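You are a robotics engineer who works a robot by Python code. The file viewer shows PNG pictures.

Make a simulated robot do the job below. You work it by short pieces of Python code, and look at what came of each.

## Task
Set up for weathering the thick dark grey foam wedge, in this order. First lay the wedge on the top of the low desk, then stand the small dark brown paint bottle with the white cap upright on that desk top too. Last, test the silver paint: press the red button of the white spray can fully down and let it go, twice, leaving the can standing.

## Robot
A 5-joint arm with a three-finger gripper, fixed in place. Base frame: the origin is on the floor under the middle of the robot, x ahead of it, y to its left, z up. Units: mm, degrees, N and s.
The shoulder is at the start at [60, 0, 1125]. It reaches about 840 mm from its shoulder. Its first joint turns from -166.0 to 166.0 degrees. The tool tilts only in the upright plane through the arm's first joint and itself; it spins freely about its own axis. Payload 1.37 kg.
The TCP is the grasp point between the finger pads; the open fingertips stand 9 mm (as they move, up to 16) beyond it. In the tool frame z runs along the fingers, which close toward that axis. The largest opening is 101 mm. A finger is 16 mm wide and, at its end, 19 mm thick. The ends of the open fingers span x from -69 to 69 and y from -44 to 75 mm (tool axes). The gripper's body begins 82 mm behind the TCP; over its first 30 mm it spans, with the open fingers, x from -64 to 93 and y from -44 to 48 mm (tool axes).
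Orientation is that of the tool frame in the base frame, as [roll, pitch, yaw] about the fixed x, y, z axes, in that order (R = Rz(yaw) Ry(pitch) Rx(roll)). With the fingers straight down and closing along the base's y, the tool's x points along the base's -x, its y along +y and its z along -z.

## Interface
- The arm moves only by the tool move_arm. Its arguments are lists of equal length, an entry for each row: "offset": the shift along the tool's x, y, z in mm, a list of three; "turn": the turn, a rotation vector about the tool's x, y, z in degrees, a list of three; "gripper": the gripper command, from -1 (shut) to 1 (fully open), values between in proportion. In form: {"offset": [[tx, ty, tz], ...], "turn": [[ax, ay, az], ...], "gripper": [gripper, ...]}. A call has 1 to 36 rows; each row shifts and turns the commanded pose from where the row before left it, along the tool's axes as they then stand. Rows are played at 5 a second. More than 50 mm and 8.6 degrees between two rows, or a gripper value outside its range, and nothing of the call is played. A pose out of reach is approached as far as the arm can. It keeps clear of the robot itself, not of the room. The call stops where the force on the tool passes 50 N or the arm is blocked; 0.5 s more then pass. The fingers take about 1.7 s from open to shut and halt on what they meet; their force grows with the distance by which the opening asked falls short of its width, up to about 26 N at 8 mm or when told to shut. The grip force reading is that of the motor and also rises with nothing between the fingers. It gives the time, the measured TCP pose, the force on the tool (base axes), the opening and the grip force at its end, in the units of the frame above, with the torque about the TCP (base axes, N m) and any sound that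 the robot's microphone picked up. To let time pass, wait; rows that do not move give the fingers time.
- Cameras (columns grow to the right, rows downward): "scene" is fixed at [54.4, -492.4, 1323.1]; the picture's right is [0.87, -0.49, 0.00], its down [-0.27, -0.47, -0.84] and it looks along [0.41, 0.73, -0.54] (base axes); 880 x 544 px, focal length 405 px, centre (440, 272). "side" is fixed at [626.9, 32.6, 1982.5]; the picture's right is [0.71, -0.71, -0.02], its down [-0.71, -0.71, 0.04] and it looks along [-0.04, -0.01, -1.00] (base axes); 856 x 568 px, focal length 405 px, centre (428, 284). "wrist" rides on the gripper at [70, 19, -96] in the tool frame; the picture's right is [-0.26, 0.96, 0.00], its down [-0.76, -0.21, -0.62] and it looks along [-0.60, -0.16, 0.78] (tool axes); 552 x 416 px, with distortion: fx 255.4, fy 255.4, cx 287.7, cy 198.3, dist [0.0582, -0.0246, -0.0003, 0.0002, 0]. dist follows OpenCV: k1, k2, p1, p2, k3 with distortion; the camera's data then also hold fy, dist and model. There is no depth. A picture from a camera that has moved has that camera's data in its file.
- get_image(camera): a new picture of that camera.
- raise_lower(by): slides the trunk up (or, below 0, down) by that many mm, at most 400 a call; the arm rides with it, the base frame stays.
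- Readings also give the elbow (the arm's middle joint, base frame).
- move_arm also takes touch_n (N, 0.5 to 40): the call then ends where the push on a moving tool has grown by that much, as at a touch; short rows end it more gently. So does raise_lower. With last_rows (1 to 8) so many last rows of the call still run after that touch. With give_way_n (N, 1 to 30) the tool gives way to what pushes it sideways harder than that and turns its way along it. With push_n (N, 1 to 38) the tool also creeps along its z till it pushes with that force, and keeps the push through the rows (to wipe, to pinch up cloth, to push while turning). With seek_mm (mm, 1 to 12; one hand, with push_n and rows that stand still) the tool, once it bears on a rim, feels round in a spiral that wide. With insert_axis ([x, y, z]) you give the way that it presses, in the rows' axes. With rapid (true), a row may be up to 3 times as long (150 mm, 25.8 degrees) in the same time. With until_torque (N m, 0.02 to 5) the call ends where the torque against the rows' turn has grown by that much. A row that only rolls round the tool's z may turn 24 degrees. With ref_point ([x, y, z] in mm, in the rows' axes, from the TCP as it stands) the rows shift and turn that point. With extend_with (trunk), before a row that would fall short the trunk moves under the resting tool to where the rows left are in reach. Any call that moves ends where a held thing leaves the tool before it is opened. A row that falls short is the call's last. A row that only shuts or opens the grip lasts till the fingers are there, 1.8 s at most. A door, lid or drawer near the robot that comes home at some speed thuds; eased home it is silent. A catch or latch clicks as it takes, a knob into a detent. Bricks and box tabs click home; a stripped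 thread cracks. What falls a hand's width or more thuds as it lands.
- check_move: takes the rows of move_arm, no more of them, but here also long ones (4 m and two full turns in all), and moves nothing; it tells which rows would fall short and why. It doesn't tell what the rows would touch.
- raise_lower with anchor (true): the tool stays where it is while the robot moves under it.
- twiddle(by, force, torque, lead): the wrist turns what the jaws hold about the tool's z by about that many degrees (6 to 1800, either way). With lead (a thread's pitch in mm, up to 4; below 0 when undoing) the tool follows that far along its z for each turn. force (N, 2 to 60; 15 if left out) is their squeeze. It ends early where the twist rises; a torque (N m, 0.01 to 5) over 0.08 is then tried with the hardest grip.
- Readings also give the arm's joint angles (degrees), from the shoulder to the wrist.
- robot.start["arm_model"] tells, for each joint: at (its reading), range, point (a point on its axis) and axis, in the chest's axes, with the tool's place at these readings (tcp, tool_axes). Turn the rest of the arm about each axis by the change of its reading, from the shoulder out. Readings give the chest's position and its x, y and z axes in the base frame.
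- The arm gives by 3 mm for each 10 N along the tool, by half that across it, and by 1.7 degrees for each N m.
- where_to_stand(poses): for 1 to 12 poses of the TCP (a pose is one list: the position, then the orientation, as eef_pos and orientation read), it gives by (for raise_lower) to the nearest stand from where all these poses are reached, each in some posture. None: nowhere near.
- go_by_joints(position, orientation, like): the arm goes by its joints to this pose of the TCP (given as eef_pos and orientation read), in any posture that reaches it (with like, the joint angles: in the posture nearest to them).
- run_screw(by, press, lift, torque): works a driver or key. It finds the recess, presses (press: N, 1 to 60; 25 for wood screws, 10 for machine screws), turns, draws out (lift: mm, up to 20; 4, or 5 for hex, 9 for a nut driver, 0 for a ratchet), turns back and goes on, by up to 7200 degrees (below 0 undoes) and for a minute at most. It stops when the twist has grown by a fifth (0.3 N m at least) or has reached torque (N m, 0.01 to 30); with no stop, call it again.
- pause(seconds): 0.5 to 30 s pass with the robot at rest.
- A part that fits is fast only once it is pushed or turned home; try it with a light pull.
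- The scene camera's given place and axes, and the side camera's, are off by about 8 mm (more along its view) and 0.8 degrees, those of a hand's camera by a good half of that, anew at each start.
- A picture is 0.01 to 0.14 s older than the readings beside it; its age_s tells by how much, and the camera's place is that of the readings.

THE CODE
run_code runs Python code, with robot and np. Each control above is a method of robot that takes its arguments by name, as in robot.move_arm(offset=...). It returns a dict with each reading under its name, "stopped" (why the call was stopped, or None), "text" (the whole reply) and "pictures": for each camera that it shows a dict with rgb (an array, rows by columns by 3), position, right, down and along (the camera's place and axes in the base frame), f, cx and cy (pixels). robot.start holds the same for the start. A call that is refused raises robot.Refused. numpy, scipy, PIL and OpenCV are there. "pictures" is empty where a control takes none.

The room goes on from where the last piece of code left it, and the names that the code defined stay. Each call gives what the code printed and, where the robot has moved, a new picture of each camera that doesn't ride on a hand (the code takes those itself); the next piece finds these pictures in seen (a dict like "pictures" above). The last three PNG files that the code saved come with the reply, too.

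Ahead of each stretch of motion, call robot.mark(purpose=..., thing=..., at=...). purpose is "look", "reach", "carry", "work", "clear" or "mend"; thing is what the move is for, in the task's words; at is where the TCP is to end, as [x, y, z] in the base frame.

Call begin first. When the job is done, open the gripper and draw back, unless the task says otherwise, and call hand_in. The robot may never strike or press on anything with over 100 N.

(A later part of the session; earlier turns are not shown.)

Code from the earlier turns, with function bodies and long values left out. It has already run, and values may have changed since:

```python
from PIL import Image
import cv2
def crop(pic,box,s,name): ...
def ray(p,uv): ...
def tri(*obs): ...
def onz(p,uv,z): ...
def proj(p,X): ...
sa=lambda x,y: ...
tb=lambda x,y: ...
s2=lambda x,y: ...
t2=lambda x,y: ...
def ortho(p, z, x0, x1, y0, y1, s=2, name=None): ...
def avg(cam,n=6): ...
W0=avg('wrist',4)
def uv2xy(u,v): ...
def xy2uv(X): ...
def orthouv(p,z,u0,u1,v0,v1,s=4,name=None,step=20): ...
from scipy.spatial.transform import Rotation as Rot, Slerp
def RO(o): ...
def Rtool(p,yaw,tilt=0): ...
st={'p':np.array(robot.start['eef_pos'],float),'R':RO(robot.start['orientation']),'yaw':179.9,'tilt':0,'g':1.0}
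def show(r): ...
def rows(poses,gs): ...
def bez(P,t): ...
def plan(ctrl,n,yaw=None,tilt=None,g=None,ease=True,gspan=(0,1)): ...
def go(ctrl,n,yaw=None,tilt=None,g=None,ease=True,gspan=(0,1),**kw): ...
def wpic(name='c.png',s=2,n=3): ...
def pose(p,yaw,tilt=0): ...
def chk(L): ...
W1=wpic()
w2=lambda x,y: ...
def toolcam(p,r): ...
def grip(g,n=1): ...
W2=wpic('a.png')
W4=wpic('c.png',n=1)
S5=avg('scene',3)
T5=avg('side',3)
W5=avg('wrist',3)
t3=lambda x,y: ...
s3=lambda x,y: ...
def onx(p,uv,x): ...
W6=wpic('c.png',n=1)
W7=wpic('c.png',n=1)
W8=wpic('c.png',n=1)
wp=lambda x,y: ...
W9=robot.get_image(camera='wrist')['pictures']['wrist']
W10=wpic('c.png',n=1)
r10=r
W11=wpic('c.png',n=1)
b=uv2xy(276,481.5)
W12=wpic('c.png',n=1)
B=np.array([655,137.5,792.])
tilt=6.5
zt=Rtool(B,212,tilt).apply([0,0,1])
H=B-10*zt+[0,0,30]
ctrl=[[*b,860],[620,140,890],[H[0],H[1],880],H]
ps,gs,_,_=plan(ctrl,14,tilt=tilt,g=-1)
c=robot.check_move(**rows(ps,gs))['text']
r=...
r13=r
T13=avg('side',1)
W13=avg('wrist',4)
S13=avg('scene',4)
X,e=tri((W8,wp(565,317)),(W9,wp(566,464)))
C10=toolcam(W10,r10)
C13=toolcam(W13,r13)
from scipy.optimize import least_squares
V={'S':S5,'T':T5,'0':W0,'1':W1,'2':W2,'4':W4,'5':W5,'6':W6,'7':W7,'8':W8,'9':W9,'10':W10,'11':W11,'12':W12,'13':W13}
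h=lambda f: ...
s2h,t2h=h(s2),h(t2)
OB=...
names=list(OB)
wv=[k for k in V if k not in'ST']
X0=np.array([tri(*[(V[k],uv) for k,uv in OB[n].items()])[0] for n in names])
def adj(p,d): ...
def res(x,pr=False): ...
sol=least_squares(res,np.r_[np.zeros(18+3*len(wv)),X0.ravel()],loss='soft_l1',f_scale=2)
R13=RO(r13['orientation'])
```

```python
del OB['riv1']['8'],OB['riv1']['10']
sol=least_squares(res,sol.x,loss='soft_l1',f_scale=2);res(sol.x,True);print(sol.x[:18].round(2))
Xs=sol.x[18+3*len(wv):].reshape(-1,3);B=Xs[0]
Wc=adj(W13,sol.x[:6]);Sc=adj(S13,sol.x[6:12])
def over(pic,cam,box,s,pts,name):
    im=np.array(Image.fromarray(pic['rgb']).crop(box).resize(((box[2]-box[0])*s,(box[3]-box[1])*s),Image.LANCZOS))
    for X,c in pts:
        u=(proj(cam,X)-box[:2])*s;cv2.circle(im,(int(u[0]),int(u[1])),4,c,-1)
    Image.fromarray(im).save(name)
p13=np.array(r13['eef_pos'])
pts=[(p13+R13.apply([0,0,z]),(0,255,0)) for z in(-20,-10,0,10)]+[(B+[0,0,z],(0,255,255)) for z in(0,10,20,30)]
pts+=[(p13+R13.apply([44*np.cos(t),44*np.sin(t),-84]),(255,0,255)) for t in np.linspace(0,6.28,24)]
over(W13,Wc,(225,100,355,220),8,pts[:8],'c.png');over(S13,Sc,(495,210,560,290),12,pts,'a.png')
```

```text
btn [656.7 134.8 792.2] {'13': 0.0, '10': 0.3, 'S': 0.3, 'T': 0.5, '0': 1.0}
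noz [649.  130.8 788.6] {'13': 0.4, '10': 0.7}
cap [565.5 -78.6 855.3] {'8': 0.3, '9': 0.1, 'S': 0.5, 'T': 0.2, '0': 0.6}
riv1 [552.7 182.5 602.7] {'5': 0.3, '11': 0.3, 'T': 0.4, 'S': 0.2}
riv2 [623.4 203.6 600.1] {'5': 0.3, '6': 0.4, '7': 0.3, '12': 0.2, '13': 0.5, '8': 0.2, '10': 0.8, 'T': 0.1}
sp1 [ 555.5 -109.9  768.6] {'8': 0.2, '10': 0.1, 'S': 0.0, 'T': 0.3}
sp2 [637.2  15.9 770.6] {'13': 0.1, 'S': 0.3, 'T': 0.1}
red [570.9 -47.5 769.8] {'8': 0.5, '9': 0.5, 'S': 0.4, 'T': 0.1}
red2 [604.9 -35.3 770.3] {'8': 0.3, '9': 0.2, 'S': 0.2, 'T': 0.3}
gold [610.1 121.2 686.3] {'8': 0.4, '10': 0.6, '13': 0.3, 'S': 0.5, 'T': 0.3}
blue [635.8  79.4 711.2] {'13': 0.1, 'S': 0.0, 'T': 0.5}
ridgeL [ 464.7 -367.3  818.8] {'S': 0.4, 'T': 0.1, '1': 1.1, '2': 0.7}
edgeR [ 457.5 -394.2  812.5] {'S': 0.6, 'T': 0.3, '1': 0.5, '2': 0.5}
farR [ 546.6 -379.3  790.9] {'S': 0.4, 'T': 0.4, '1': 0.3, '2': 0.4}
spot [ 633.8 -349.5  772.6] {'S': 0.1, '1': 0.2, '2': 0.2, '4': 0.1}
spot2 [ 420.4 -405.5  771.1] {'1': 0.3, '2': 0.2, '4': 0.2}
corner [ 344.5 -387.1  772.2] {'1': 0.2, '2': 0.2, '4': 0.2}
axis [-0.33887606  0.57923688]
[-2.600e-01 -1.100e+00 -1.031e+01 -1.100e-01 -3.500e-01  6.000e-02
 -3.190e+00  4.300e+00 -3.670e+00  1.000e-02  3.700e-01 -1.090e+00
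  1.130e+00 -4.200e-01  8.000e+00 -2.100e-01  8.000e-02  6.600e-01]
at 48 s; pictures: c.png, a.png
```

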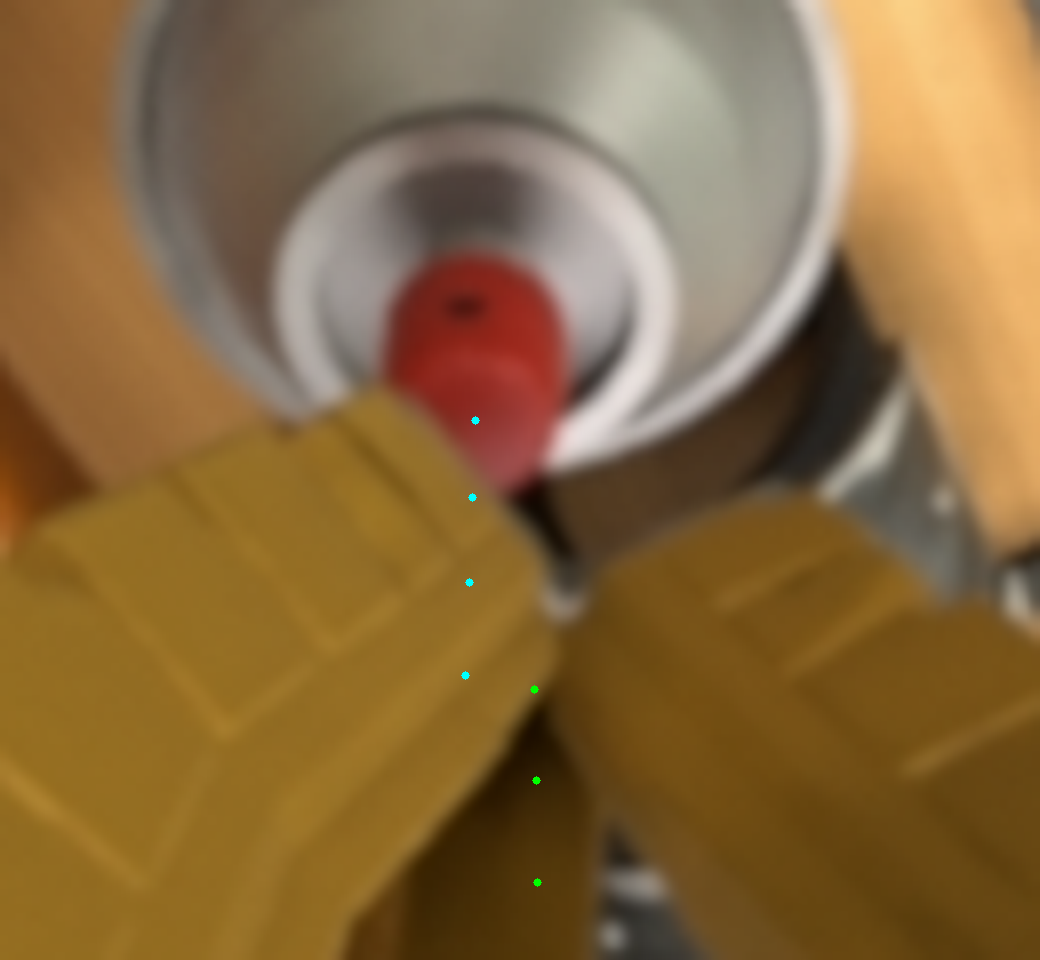

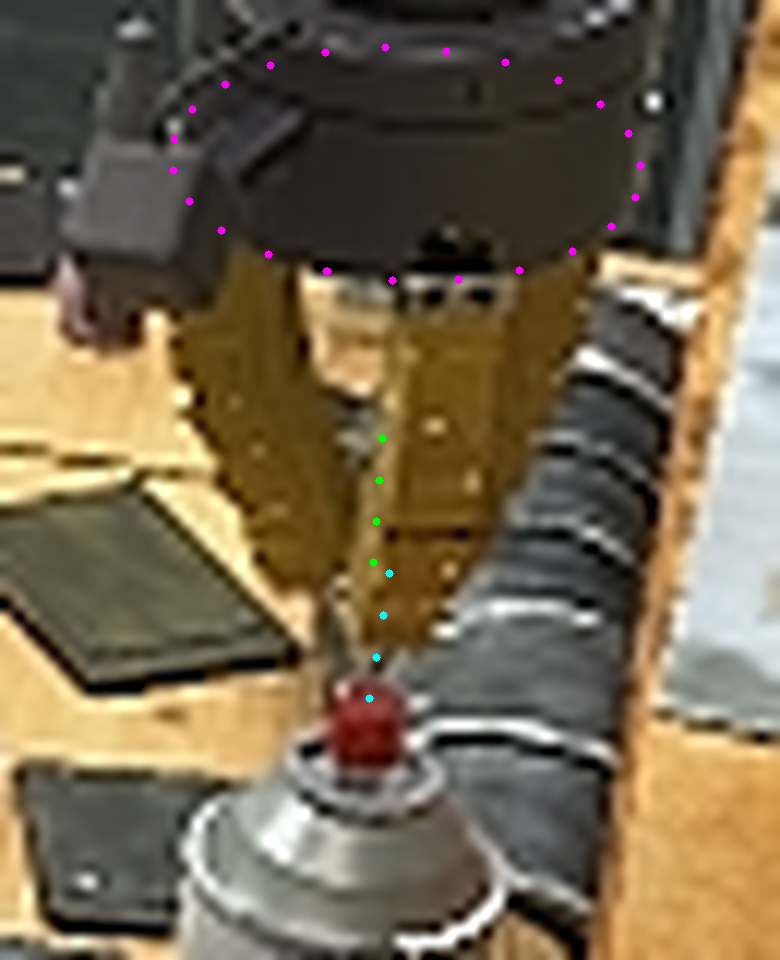

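```python
c=[654.9,131.9]
r=go([[*c,822],[*c,807]],5)
W14=avg('wrist',2);r14=r;S14=avg('scene',2)
p14=np.array(r['eef_pos']);R14=RO(r['orientation'])
pts=[(p14+R14.apply([0,0,z]),(0,255,0)) for z in(0,10)]+[(B+[0,0,z],(0,255,255)) for z in(0,)]
over(W14,adj(W14,sol.x[:6]),(225,100,355,220),8,pts,'c.png');over(S14,Sc,(495,225,560,300),12,pts,'a.png')
```

```text
time_s: 49.7
eef_pos: [656.1, 133.7, 810.3]
orientation: [-177.8, 6.1, -147.7]
wrist_force: [-1.5, 0.7, 6.3]
moment: [0.04, 0.03, -0.01]
finger_gap: 0.1
finger_force: 21.8
joint angles: [-12.5, 80.8, 0.0, 39.4, 0.0, 53.3, -19.6]
elbow: [388.2, 72.1, 1145.2]
joints allow a turn about the tool's z of: [190.0, -150.0]
trunk travel left (down, up): [-524.0, 66.0]
chest position: [-0.0, 0.9, 1125.1]
chest axes: [[1.0, 0.0, 0.0003], [0.0, 1.0, -0.0007], [-0.0003, 0.0007, 1.0]]
at 50 s; pictures: scene, side, c.png, a.png
```

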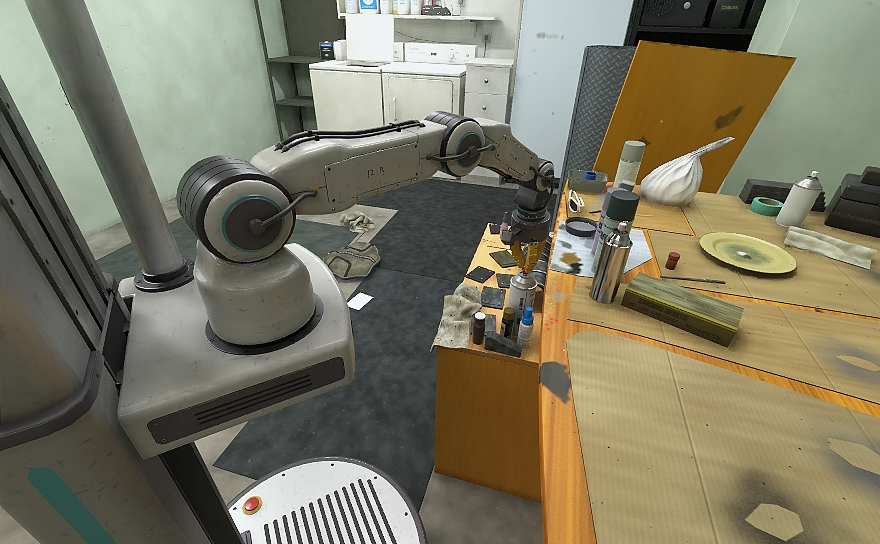

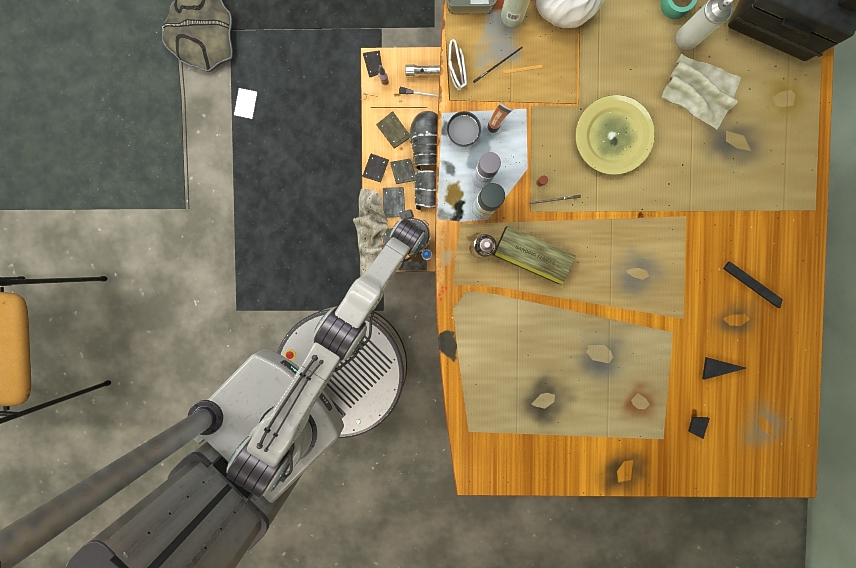

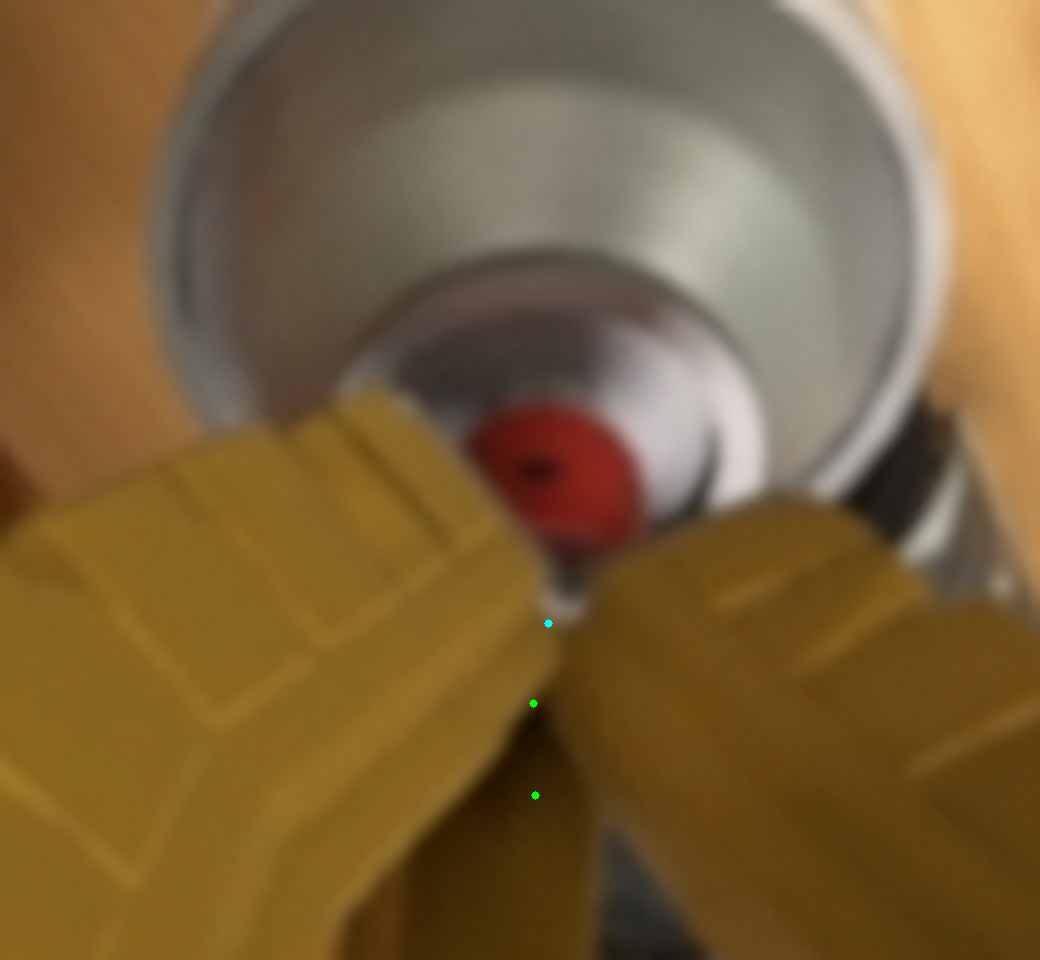

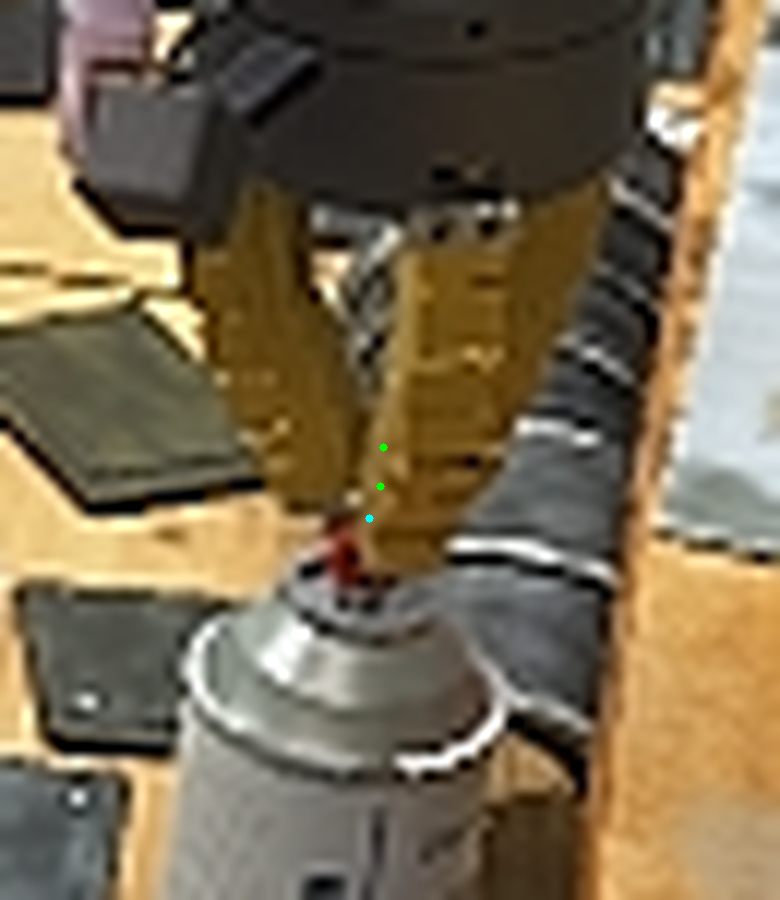

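```python
robot.mark(purpose='work',thing='red button of the white spray can',at=[656,134,806])
ims=[W14];log=[(807,r14['eef_pos'],r14['wrist_force'])]
for z in (803.5,800):
    r=go([[*c,z]],2,ease=False);ims.append(robot.get_image(camera='wrist')['pictures']['wrist']);log.append((z,r['eef_pos'],r['wrist_force']))
    if r['wrist_force'][2]>24 or np.hypot(*r['wrist_force'][:2])>5: break
def strip(ims,name):
    Image.fromarray(np.hstack([np.array(Image.fromarray(p['rgb']).crop((260,115,330,190)).resize((490,525),Image.LANCZOS)) for p in ims])).save(name)
strip(ims,'c.png');print(log)
crop(avg('scene',1),(495,225,560,340),8,'a.png')
```

```text
time_s: 50.3
eef_pos: [656.2, 132.5, 807.5]
orientation: [-177.8, 6.3, -147.7]
wrist_force: [-1.8, 0.1, 9.4]
moment: [0.05, 0.06, 0.01]
finger_gap: 0.1
finger_force: 21.9
joint angles: [-12.5, 81.1, 0.0, 39.0, 0.0, 53.3, -19.6]
elbow: [389.9, 73.1, 1141.8]
joints allow a turn about the tool's z of: [190.0, -150.0]
trunk travel left (down, up): [-524.0, 66.0]
chest position: [-1.2, 2.0, 1125.9]
chest axes: [[1.0, 0.0, 0.0006], [0.0, 1.0, -0.0007], [-0.0006, 0.0007, 1.0]]
heard: click
time_s: 50.9
eef_pos: [655.9, 133.3, 805.6]
orientation: [-177.8, 6.4, -147.7]
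wrist_force: [-2.8, 0.3, 14.0]
moment: [0.0, 0.1, 0.0]
finger_gap: 0.1
finger_force: 22.5
joint angles: [-12.5, 81.5, 0.0, 38.5, 0.0, 53.4, -19.6]
elbow: [388.8, 73.9, 1143.5]
joints allow a turn about the tool's z of: [190.0, -150.0]
trunk travel left (down, up): [-524.0, 66.0]
chest position: [-1.5, 2.0, 1125.9]
chest axes: [[1.0, 0.0, 0.0009], [0.0, 1.0, -0.0007], [-0.0009, 0.0007, 1.0]]
[(807, [656.1, 133.7, 810.3], [-1.5, 0.7, 6.3]), (803.5, [656.2, 132.5, 807.5], [-1.8, 0.1, 9.4]), (800, [655.9, 133.3, 805.6], [-2.8, 0.3, 14.0])]
at 51 s; pictures: scene, side, c.png, a.png
```

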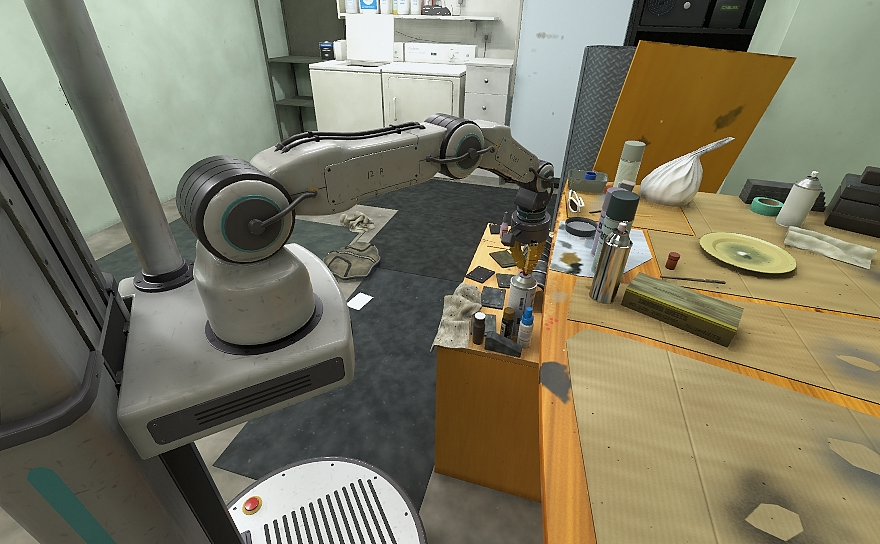

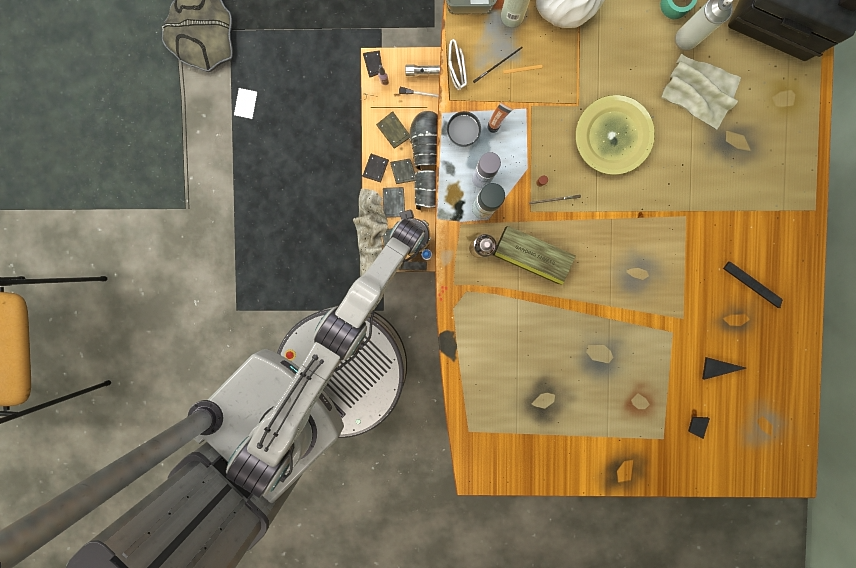

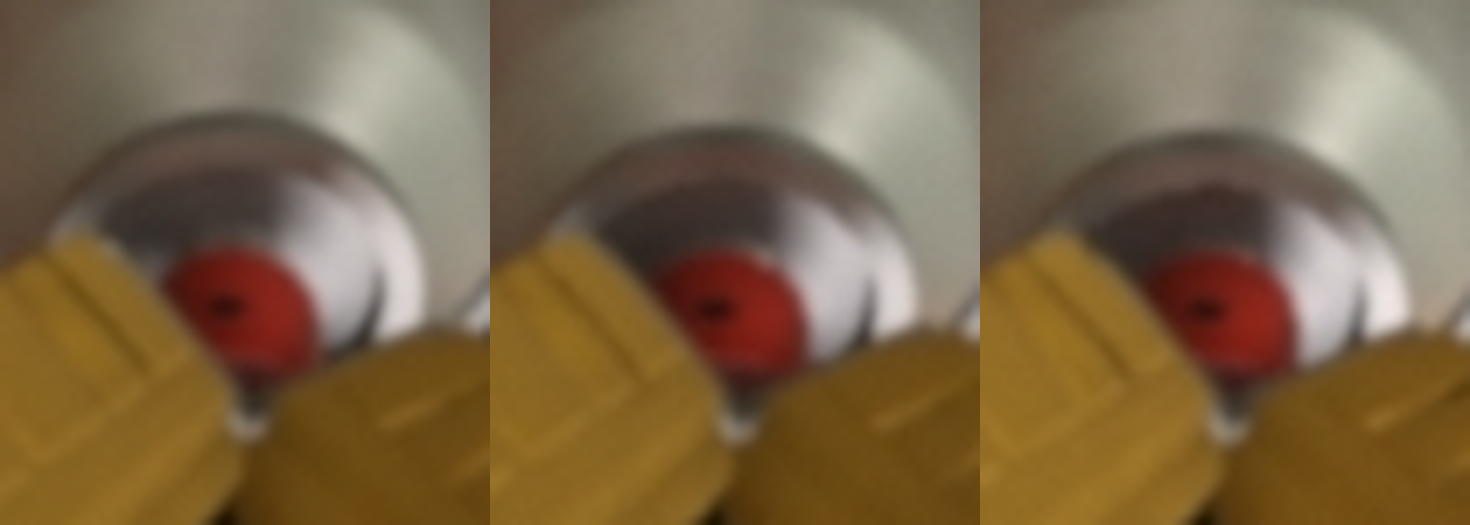

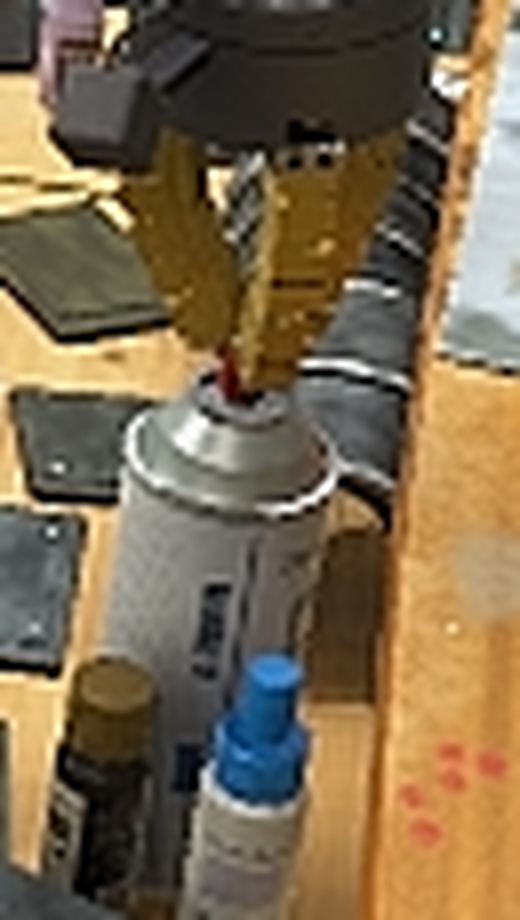

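```python
r=go([[c[0]-.7,c[1],797]],2,ease=False);ims.append(robot.get_image(camera='wrist')['pictures']['wrist'])
strip(ims[1:],'c.png')
def feat(p):
    g=p['rgb'].astype(float)
    red=(g[...,0]-g[...,1])[140:158,290:296].mean(1);th=(red.max()+red.min())/2;i=np.argmax(red>th);yb=140+i-1+(th-red[i-1])/(red[i]-red[i-1])
    gr=g[122:140,288:298,1].mean(1);d=-np.diff(gr);j=np.argmax(d);w=np.clip(d[max(j-2,0):j+3],0,None);yr=122+.5+(np.arange(max(j-2,0),j+3)[:len(w)]*w).sum()/w.sum()
    return round(yb,2),round(yr,2),round(yb-yr,2)
print([feat(p) for p in ims])
```

```text
time_s: 51.6
eef_pos: [655.4, 133.0, 805.1]
orientation: [-177.6, 6.4, -147.8]
wrist_force: [-2.3, 0.6, 17.7]
moment: [0.05, 0.07, -0.03]
finger_gap: 0.1
finger_force: 22.2
joint angles: [-12.5, 81.2, 0.0, 39.2, 0.0, 52.8, -19.6]
elbow: [392.3, 72.1, 1142.1]
joints allow a turn about the tool's z of: [190.0, -150.0]
trunk travel left (down, up): [-524.0, 66.0]
chest position: [-1.6, 0.5, 1124.9]
chest axes: [[1.0, -0.0001, 0.0012], [0.0001, 1.0, -0.0006], [-0.0012, 0.0006, 1.0]]
[(np.float64(150.22), np.float64(130.31), np.float64(19.91)), (np.float64(150.6), np.float64(132.43), np.float64(18.17)), (np.float64(150.87), np.float64(133.09), np.float64(17.78)), (np.float64(151.39), np.float64(133.5), np.float64(17.89))]
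at 52 s; pictures: scene, side, c.png
```

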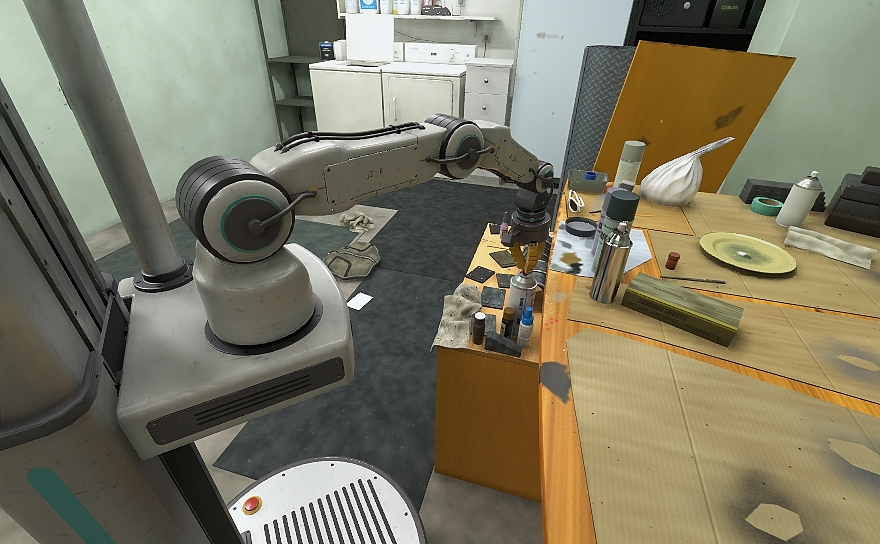

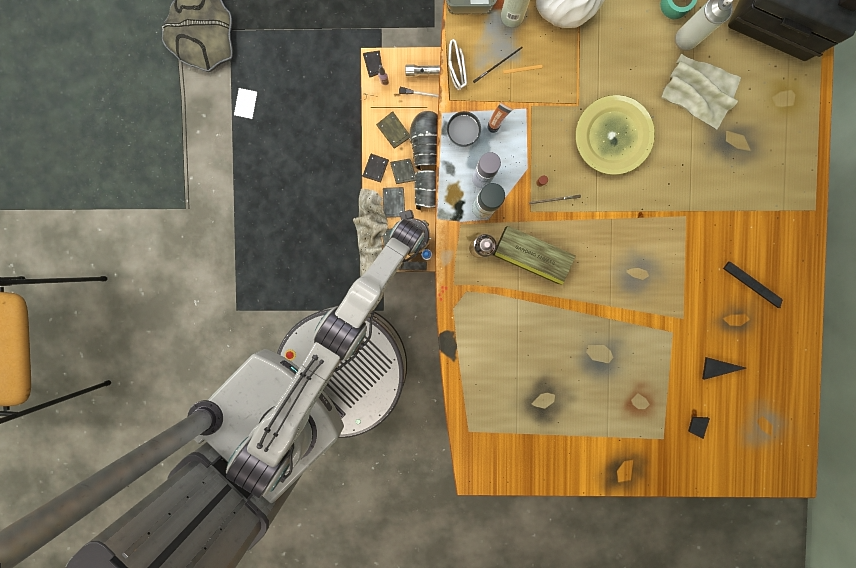

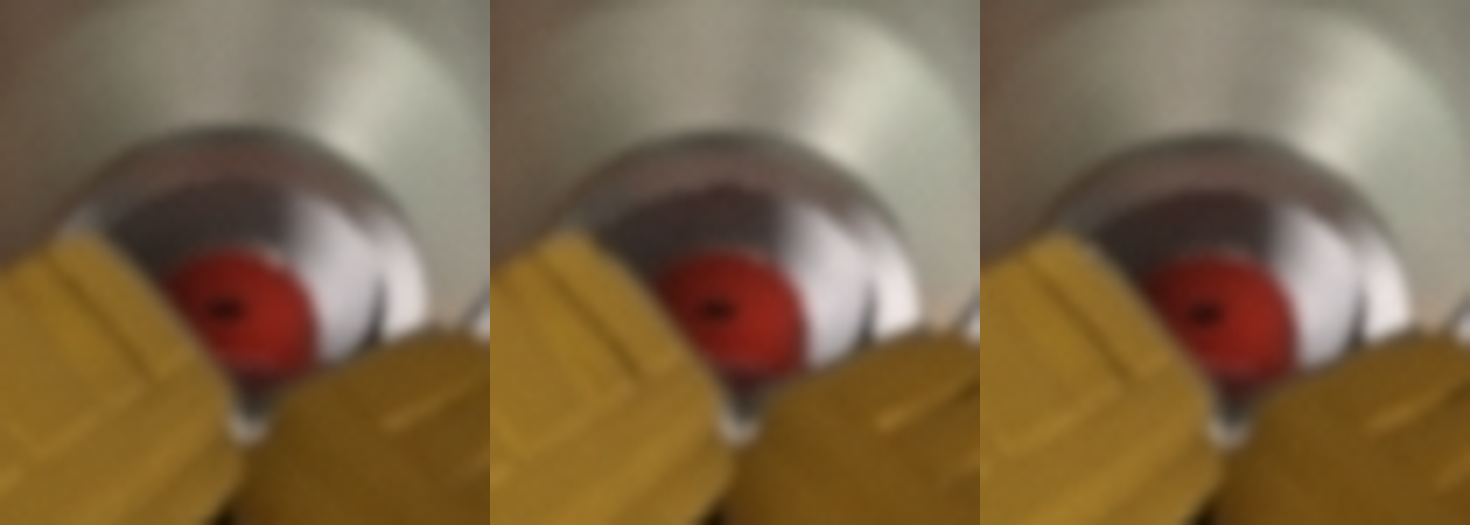

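```python
r=go([[*c,819]],5);a1=robot.get_image(camera='wrist')['pictures']['wrist']
if abs(r['wrist_force'][2])<1.5:
    r=go([[*c,808],[c[0]-.7,c[1],797]],8);a2=robot.get_image(camera='wrist')['pictures']['wrist']
    strip([a1,a2],'c.png');print(feat(a2))
```

```text
time_s: 52.8
eef_pos: [655.5, 133.9, 818.0]
orientation: [-177.9, 6.0, -147.8]
wrist_force: [0.3, 0.3, 0.8]
moment: [0.0, 0.0, 0.03]
finger_gap: 0.1
finger_force: 22.3
joint angles: [-12.6, 79.2, 0.0, 41.1, 0.0, 53.3, -19.5]
elbow: [390.4, 74.9, 1154.9]
joints allow a turn about the tool's z of: [190.0, -150.0]
trunk travel left (down, up): [-524.0, 66.0]
chest position: [-0.5, -0.9, 1126.1]
chest axes: [[1.0, 0.0, -0.0001], [0.0, 1.0, -0.0006], [0.0001, 0.0006, 1.0]]
time_s: 54.7
eef_pos: [655.8, 132.9, 807.0]
orientation: [-177.6, 6.5, -147.7]
wrist_force: [-2.4, -0.7, 18.2]
moment: [0.07, 0.11, 0.03]
finger_gap: 0.1
finger_force: 22.1
joint angles: [-12.5, 81.1, 0.0, 39.6, 0.0, 52.6, -19.6]
elbow: [390.2, 73.7, 1142.0]
joints allow a turn about the tool's z of: [190.0, -150.0]
trunk travel left (down, up): [-524.0, 66.0]
chest position: [-2.0, 0.8, 1125.6]
chest axes: [[1.0, 0.0, 0.0013], [0.0, 1.0, -0.0005], [-0.0013, 0.0005, 1.0]]
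heard: click
(np.float64(152.54), np.float64(134.54), np.float64(18.0))
at 55 s; pictures: scene, side, c.png
```

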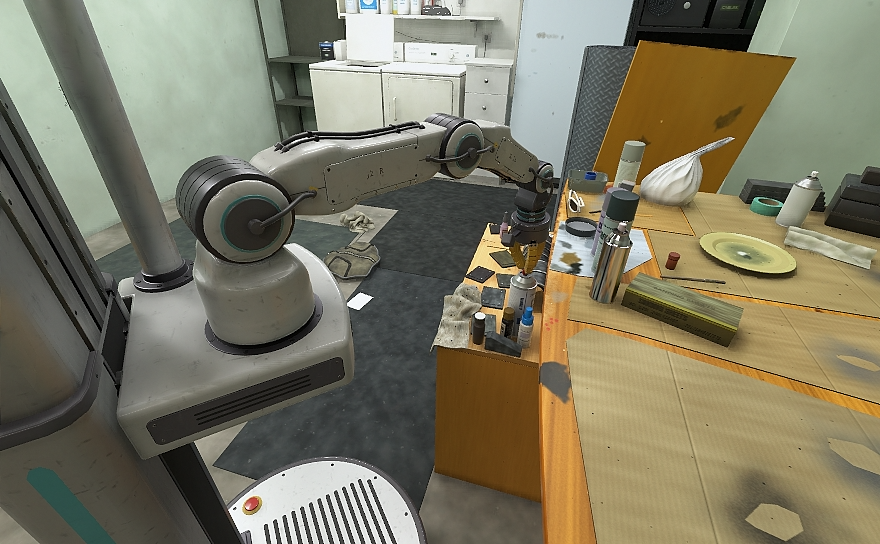

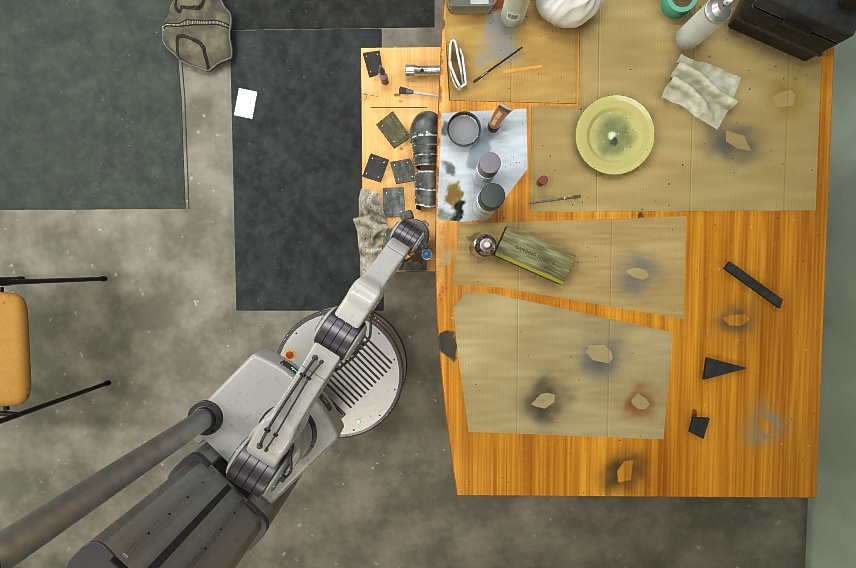

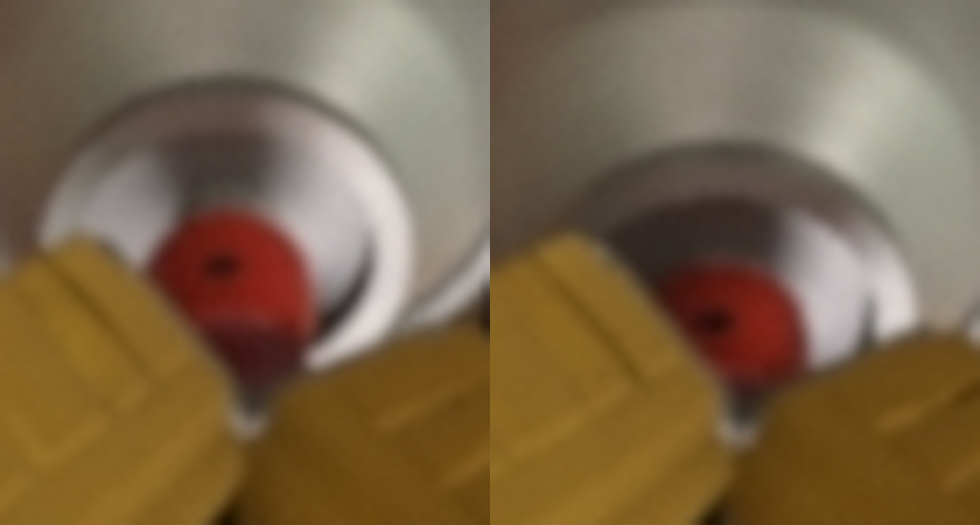

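```python
E=[490,60,980]
robot.mark(purpose='clear',thing='white spray can',at=E)
s0=dict(st)
pre=[(np.array([*c,z]),Rtool([*c,z],212,6.5)) for z in (800,806,814,826)]
st['p'],st['R']=pre[-1]
C=[pre[-1][0],[*c,930],[580,105,970],E];ps=[];gs=[]
for i in range(1,14):
    s=np.sin(i/13*np.pi/2)**1.3;p=bez(C,s);ps.append((p,Rtool(p,212,6.5*(1-s))));gs.append(float(np.clip(-1+2*(i-2)/9,-1,1)))
st.update(s0)
r=robot.move_arm(**rows(pre+ps,[-1]*4+gs));print(r['text'])
st.update(p=ps[-1][0],R=ps[-1][1],tilt=0,g=1)
Wf=wpic('c.png',n=1)
crop(avg('scene',2),(430,240,580,370),7,'a.png');crop(avg('side',2),(350,190,460,300),9,'b.png')
```

```text
time_s: 58.3
eef_pos: [489.4, 60.2, 980.0]
orientation: [-179.8, 0.3, -147.8]
wrist_force: [0.6, -0.4, 0.7]
moment: [0.02, -0.01, 0.01]
finger_gap: 98.3
finger_force: 0.0
joint angles: [-8.0, 35.6, 0.0, 100.5, 0.0, 43.5, -24.2]
elbow: [281.7, 30.7, 1380.7]
joints allow a turn about the tool's z of: [190.0, -140.0]
trunk travel left (down, up): [-524.0, 66.0]
chest position: [-0.3, 0.5, 1124.8]
chest axes: [[1.0, 0.0, 0.0003], [0.0, 1.0, -0.0005], [-0.0003, 0.0005, 1.0]]
at 58 s; pictures: scene, side, c.png, a.png, b.png
```

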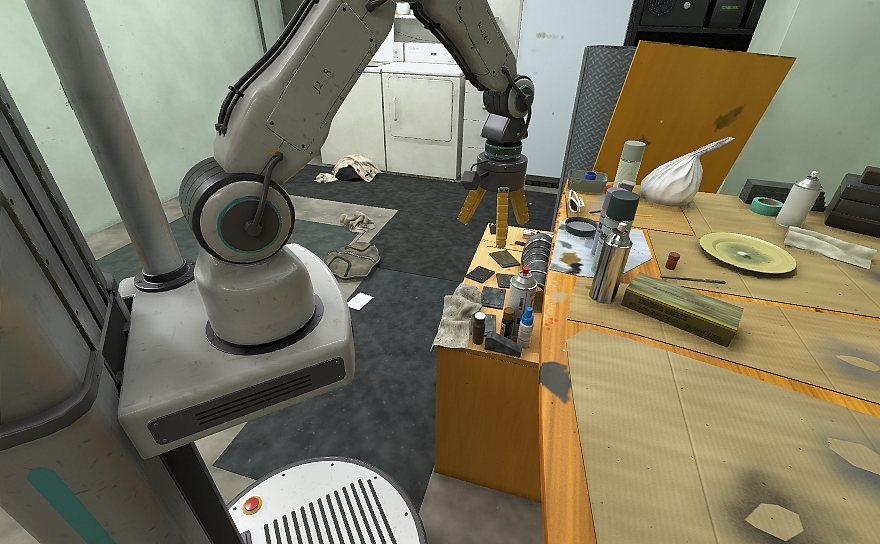

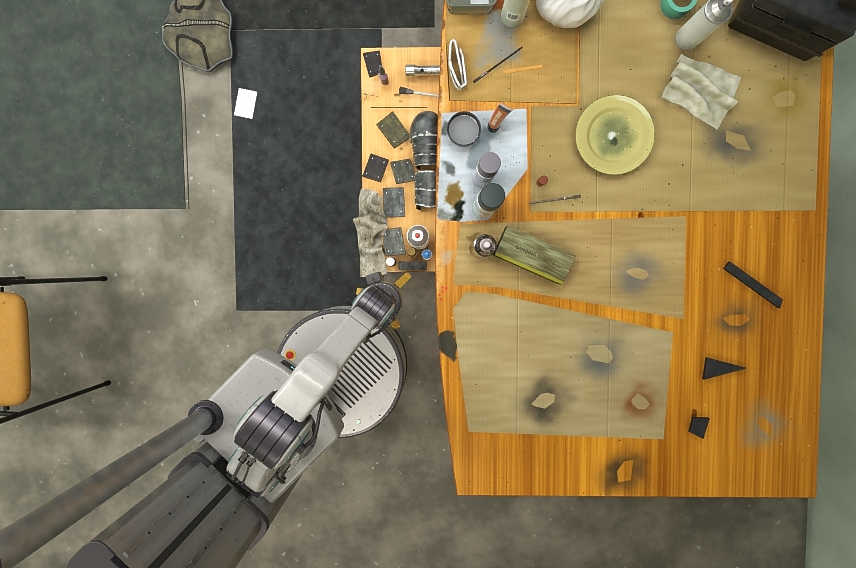

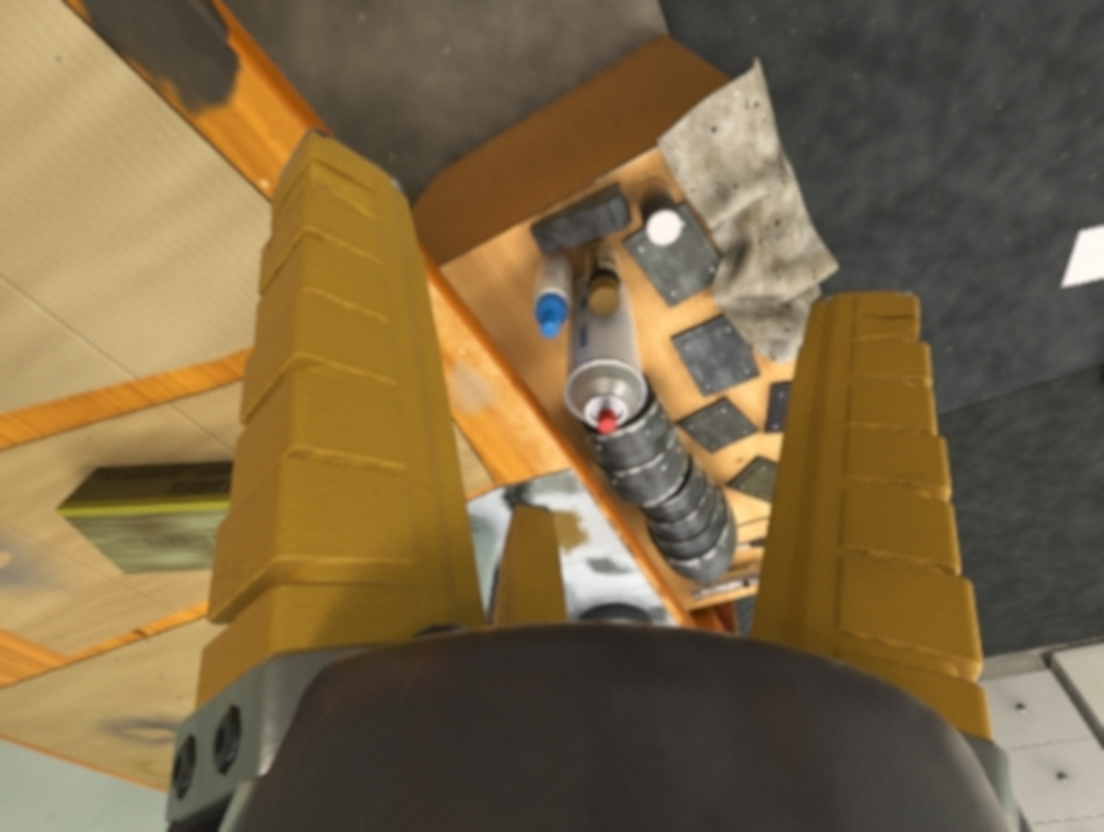

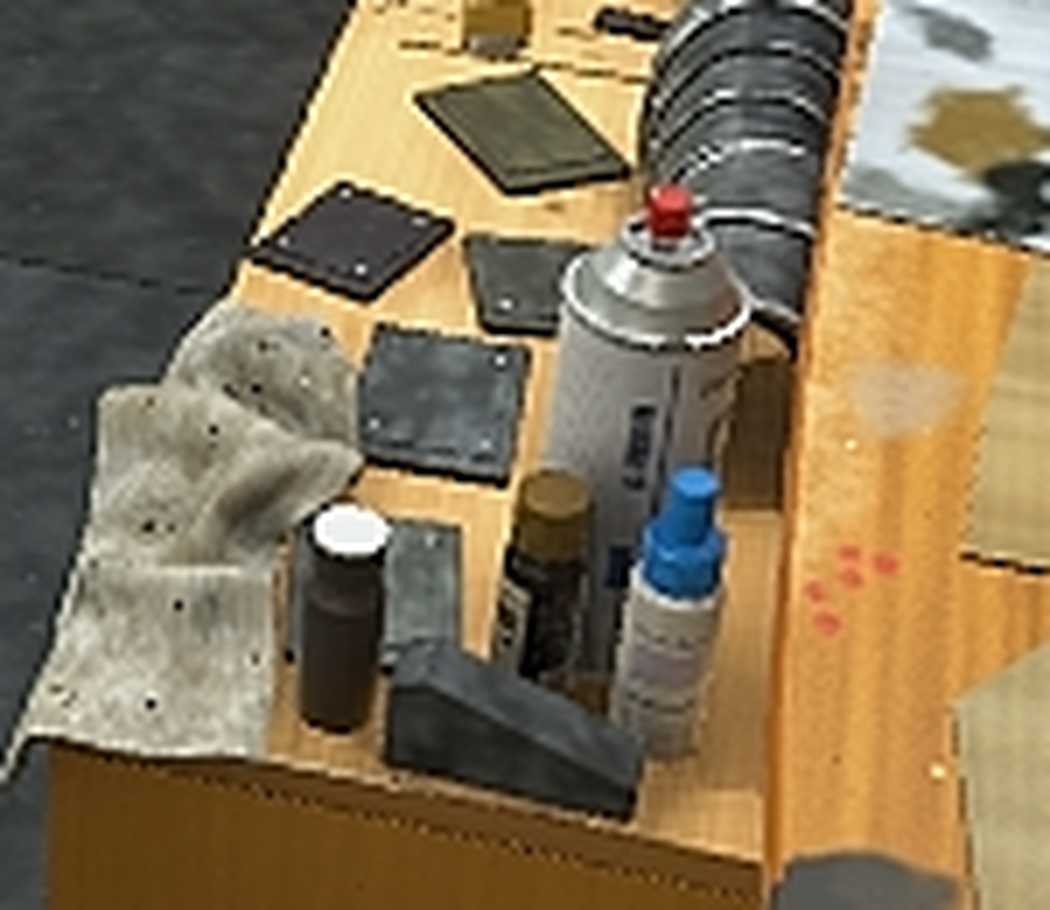

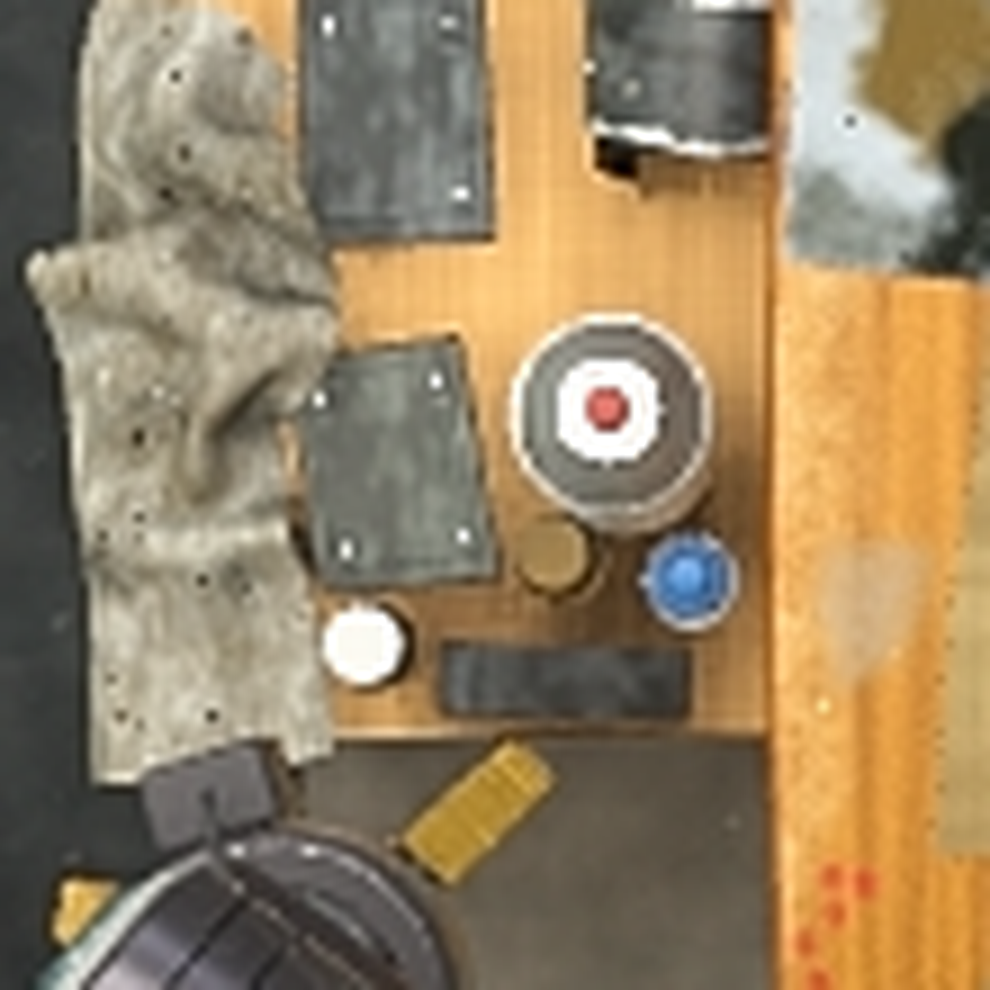

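Request:
hand_in()

```text
Handed in.
```

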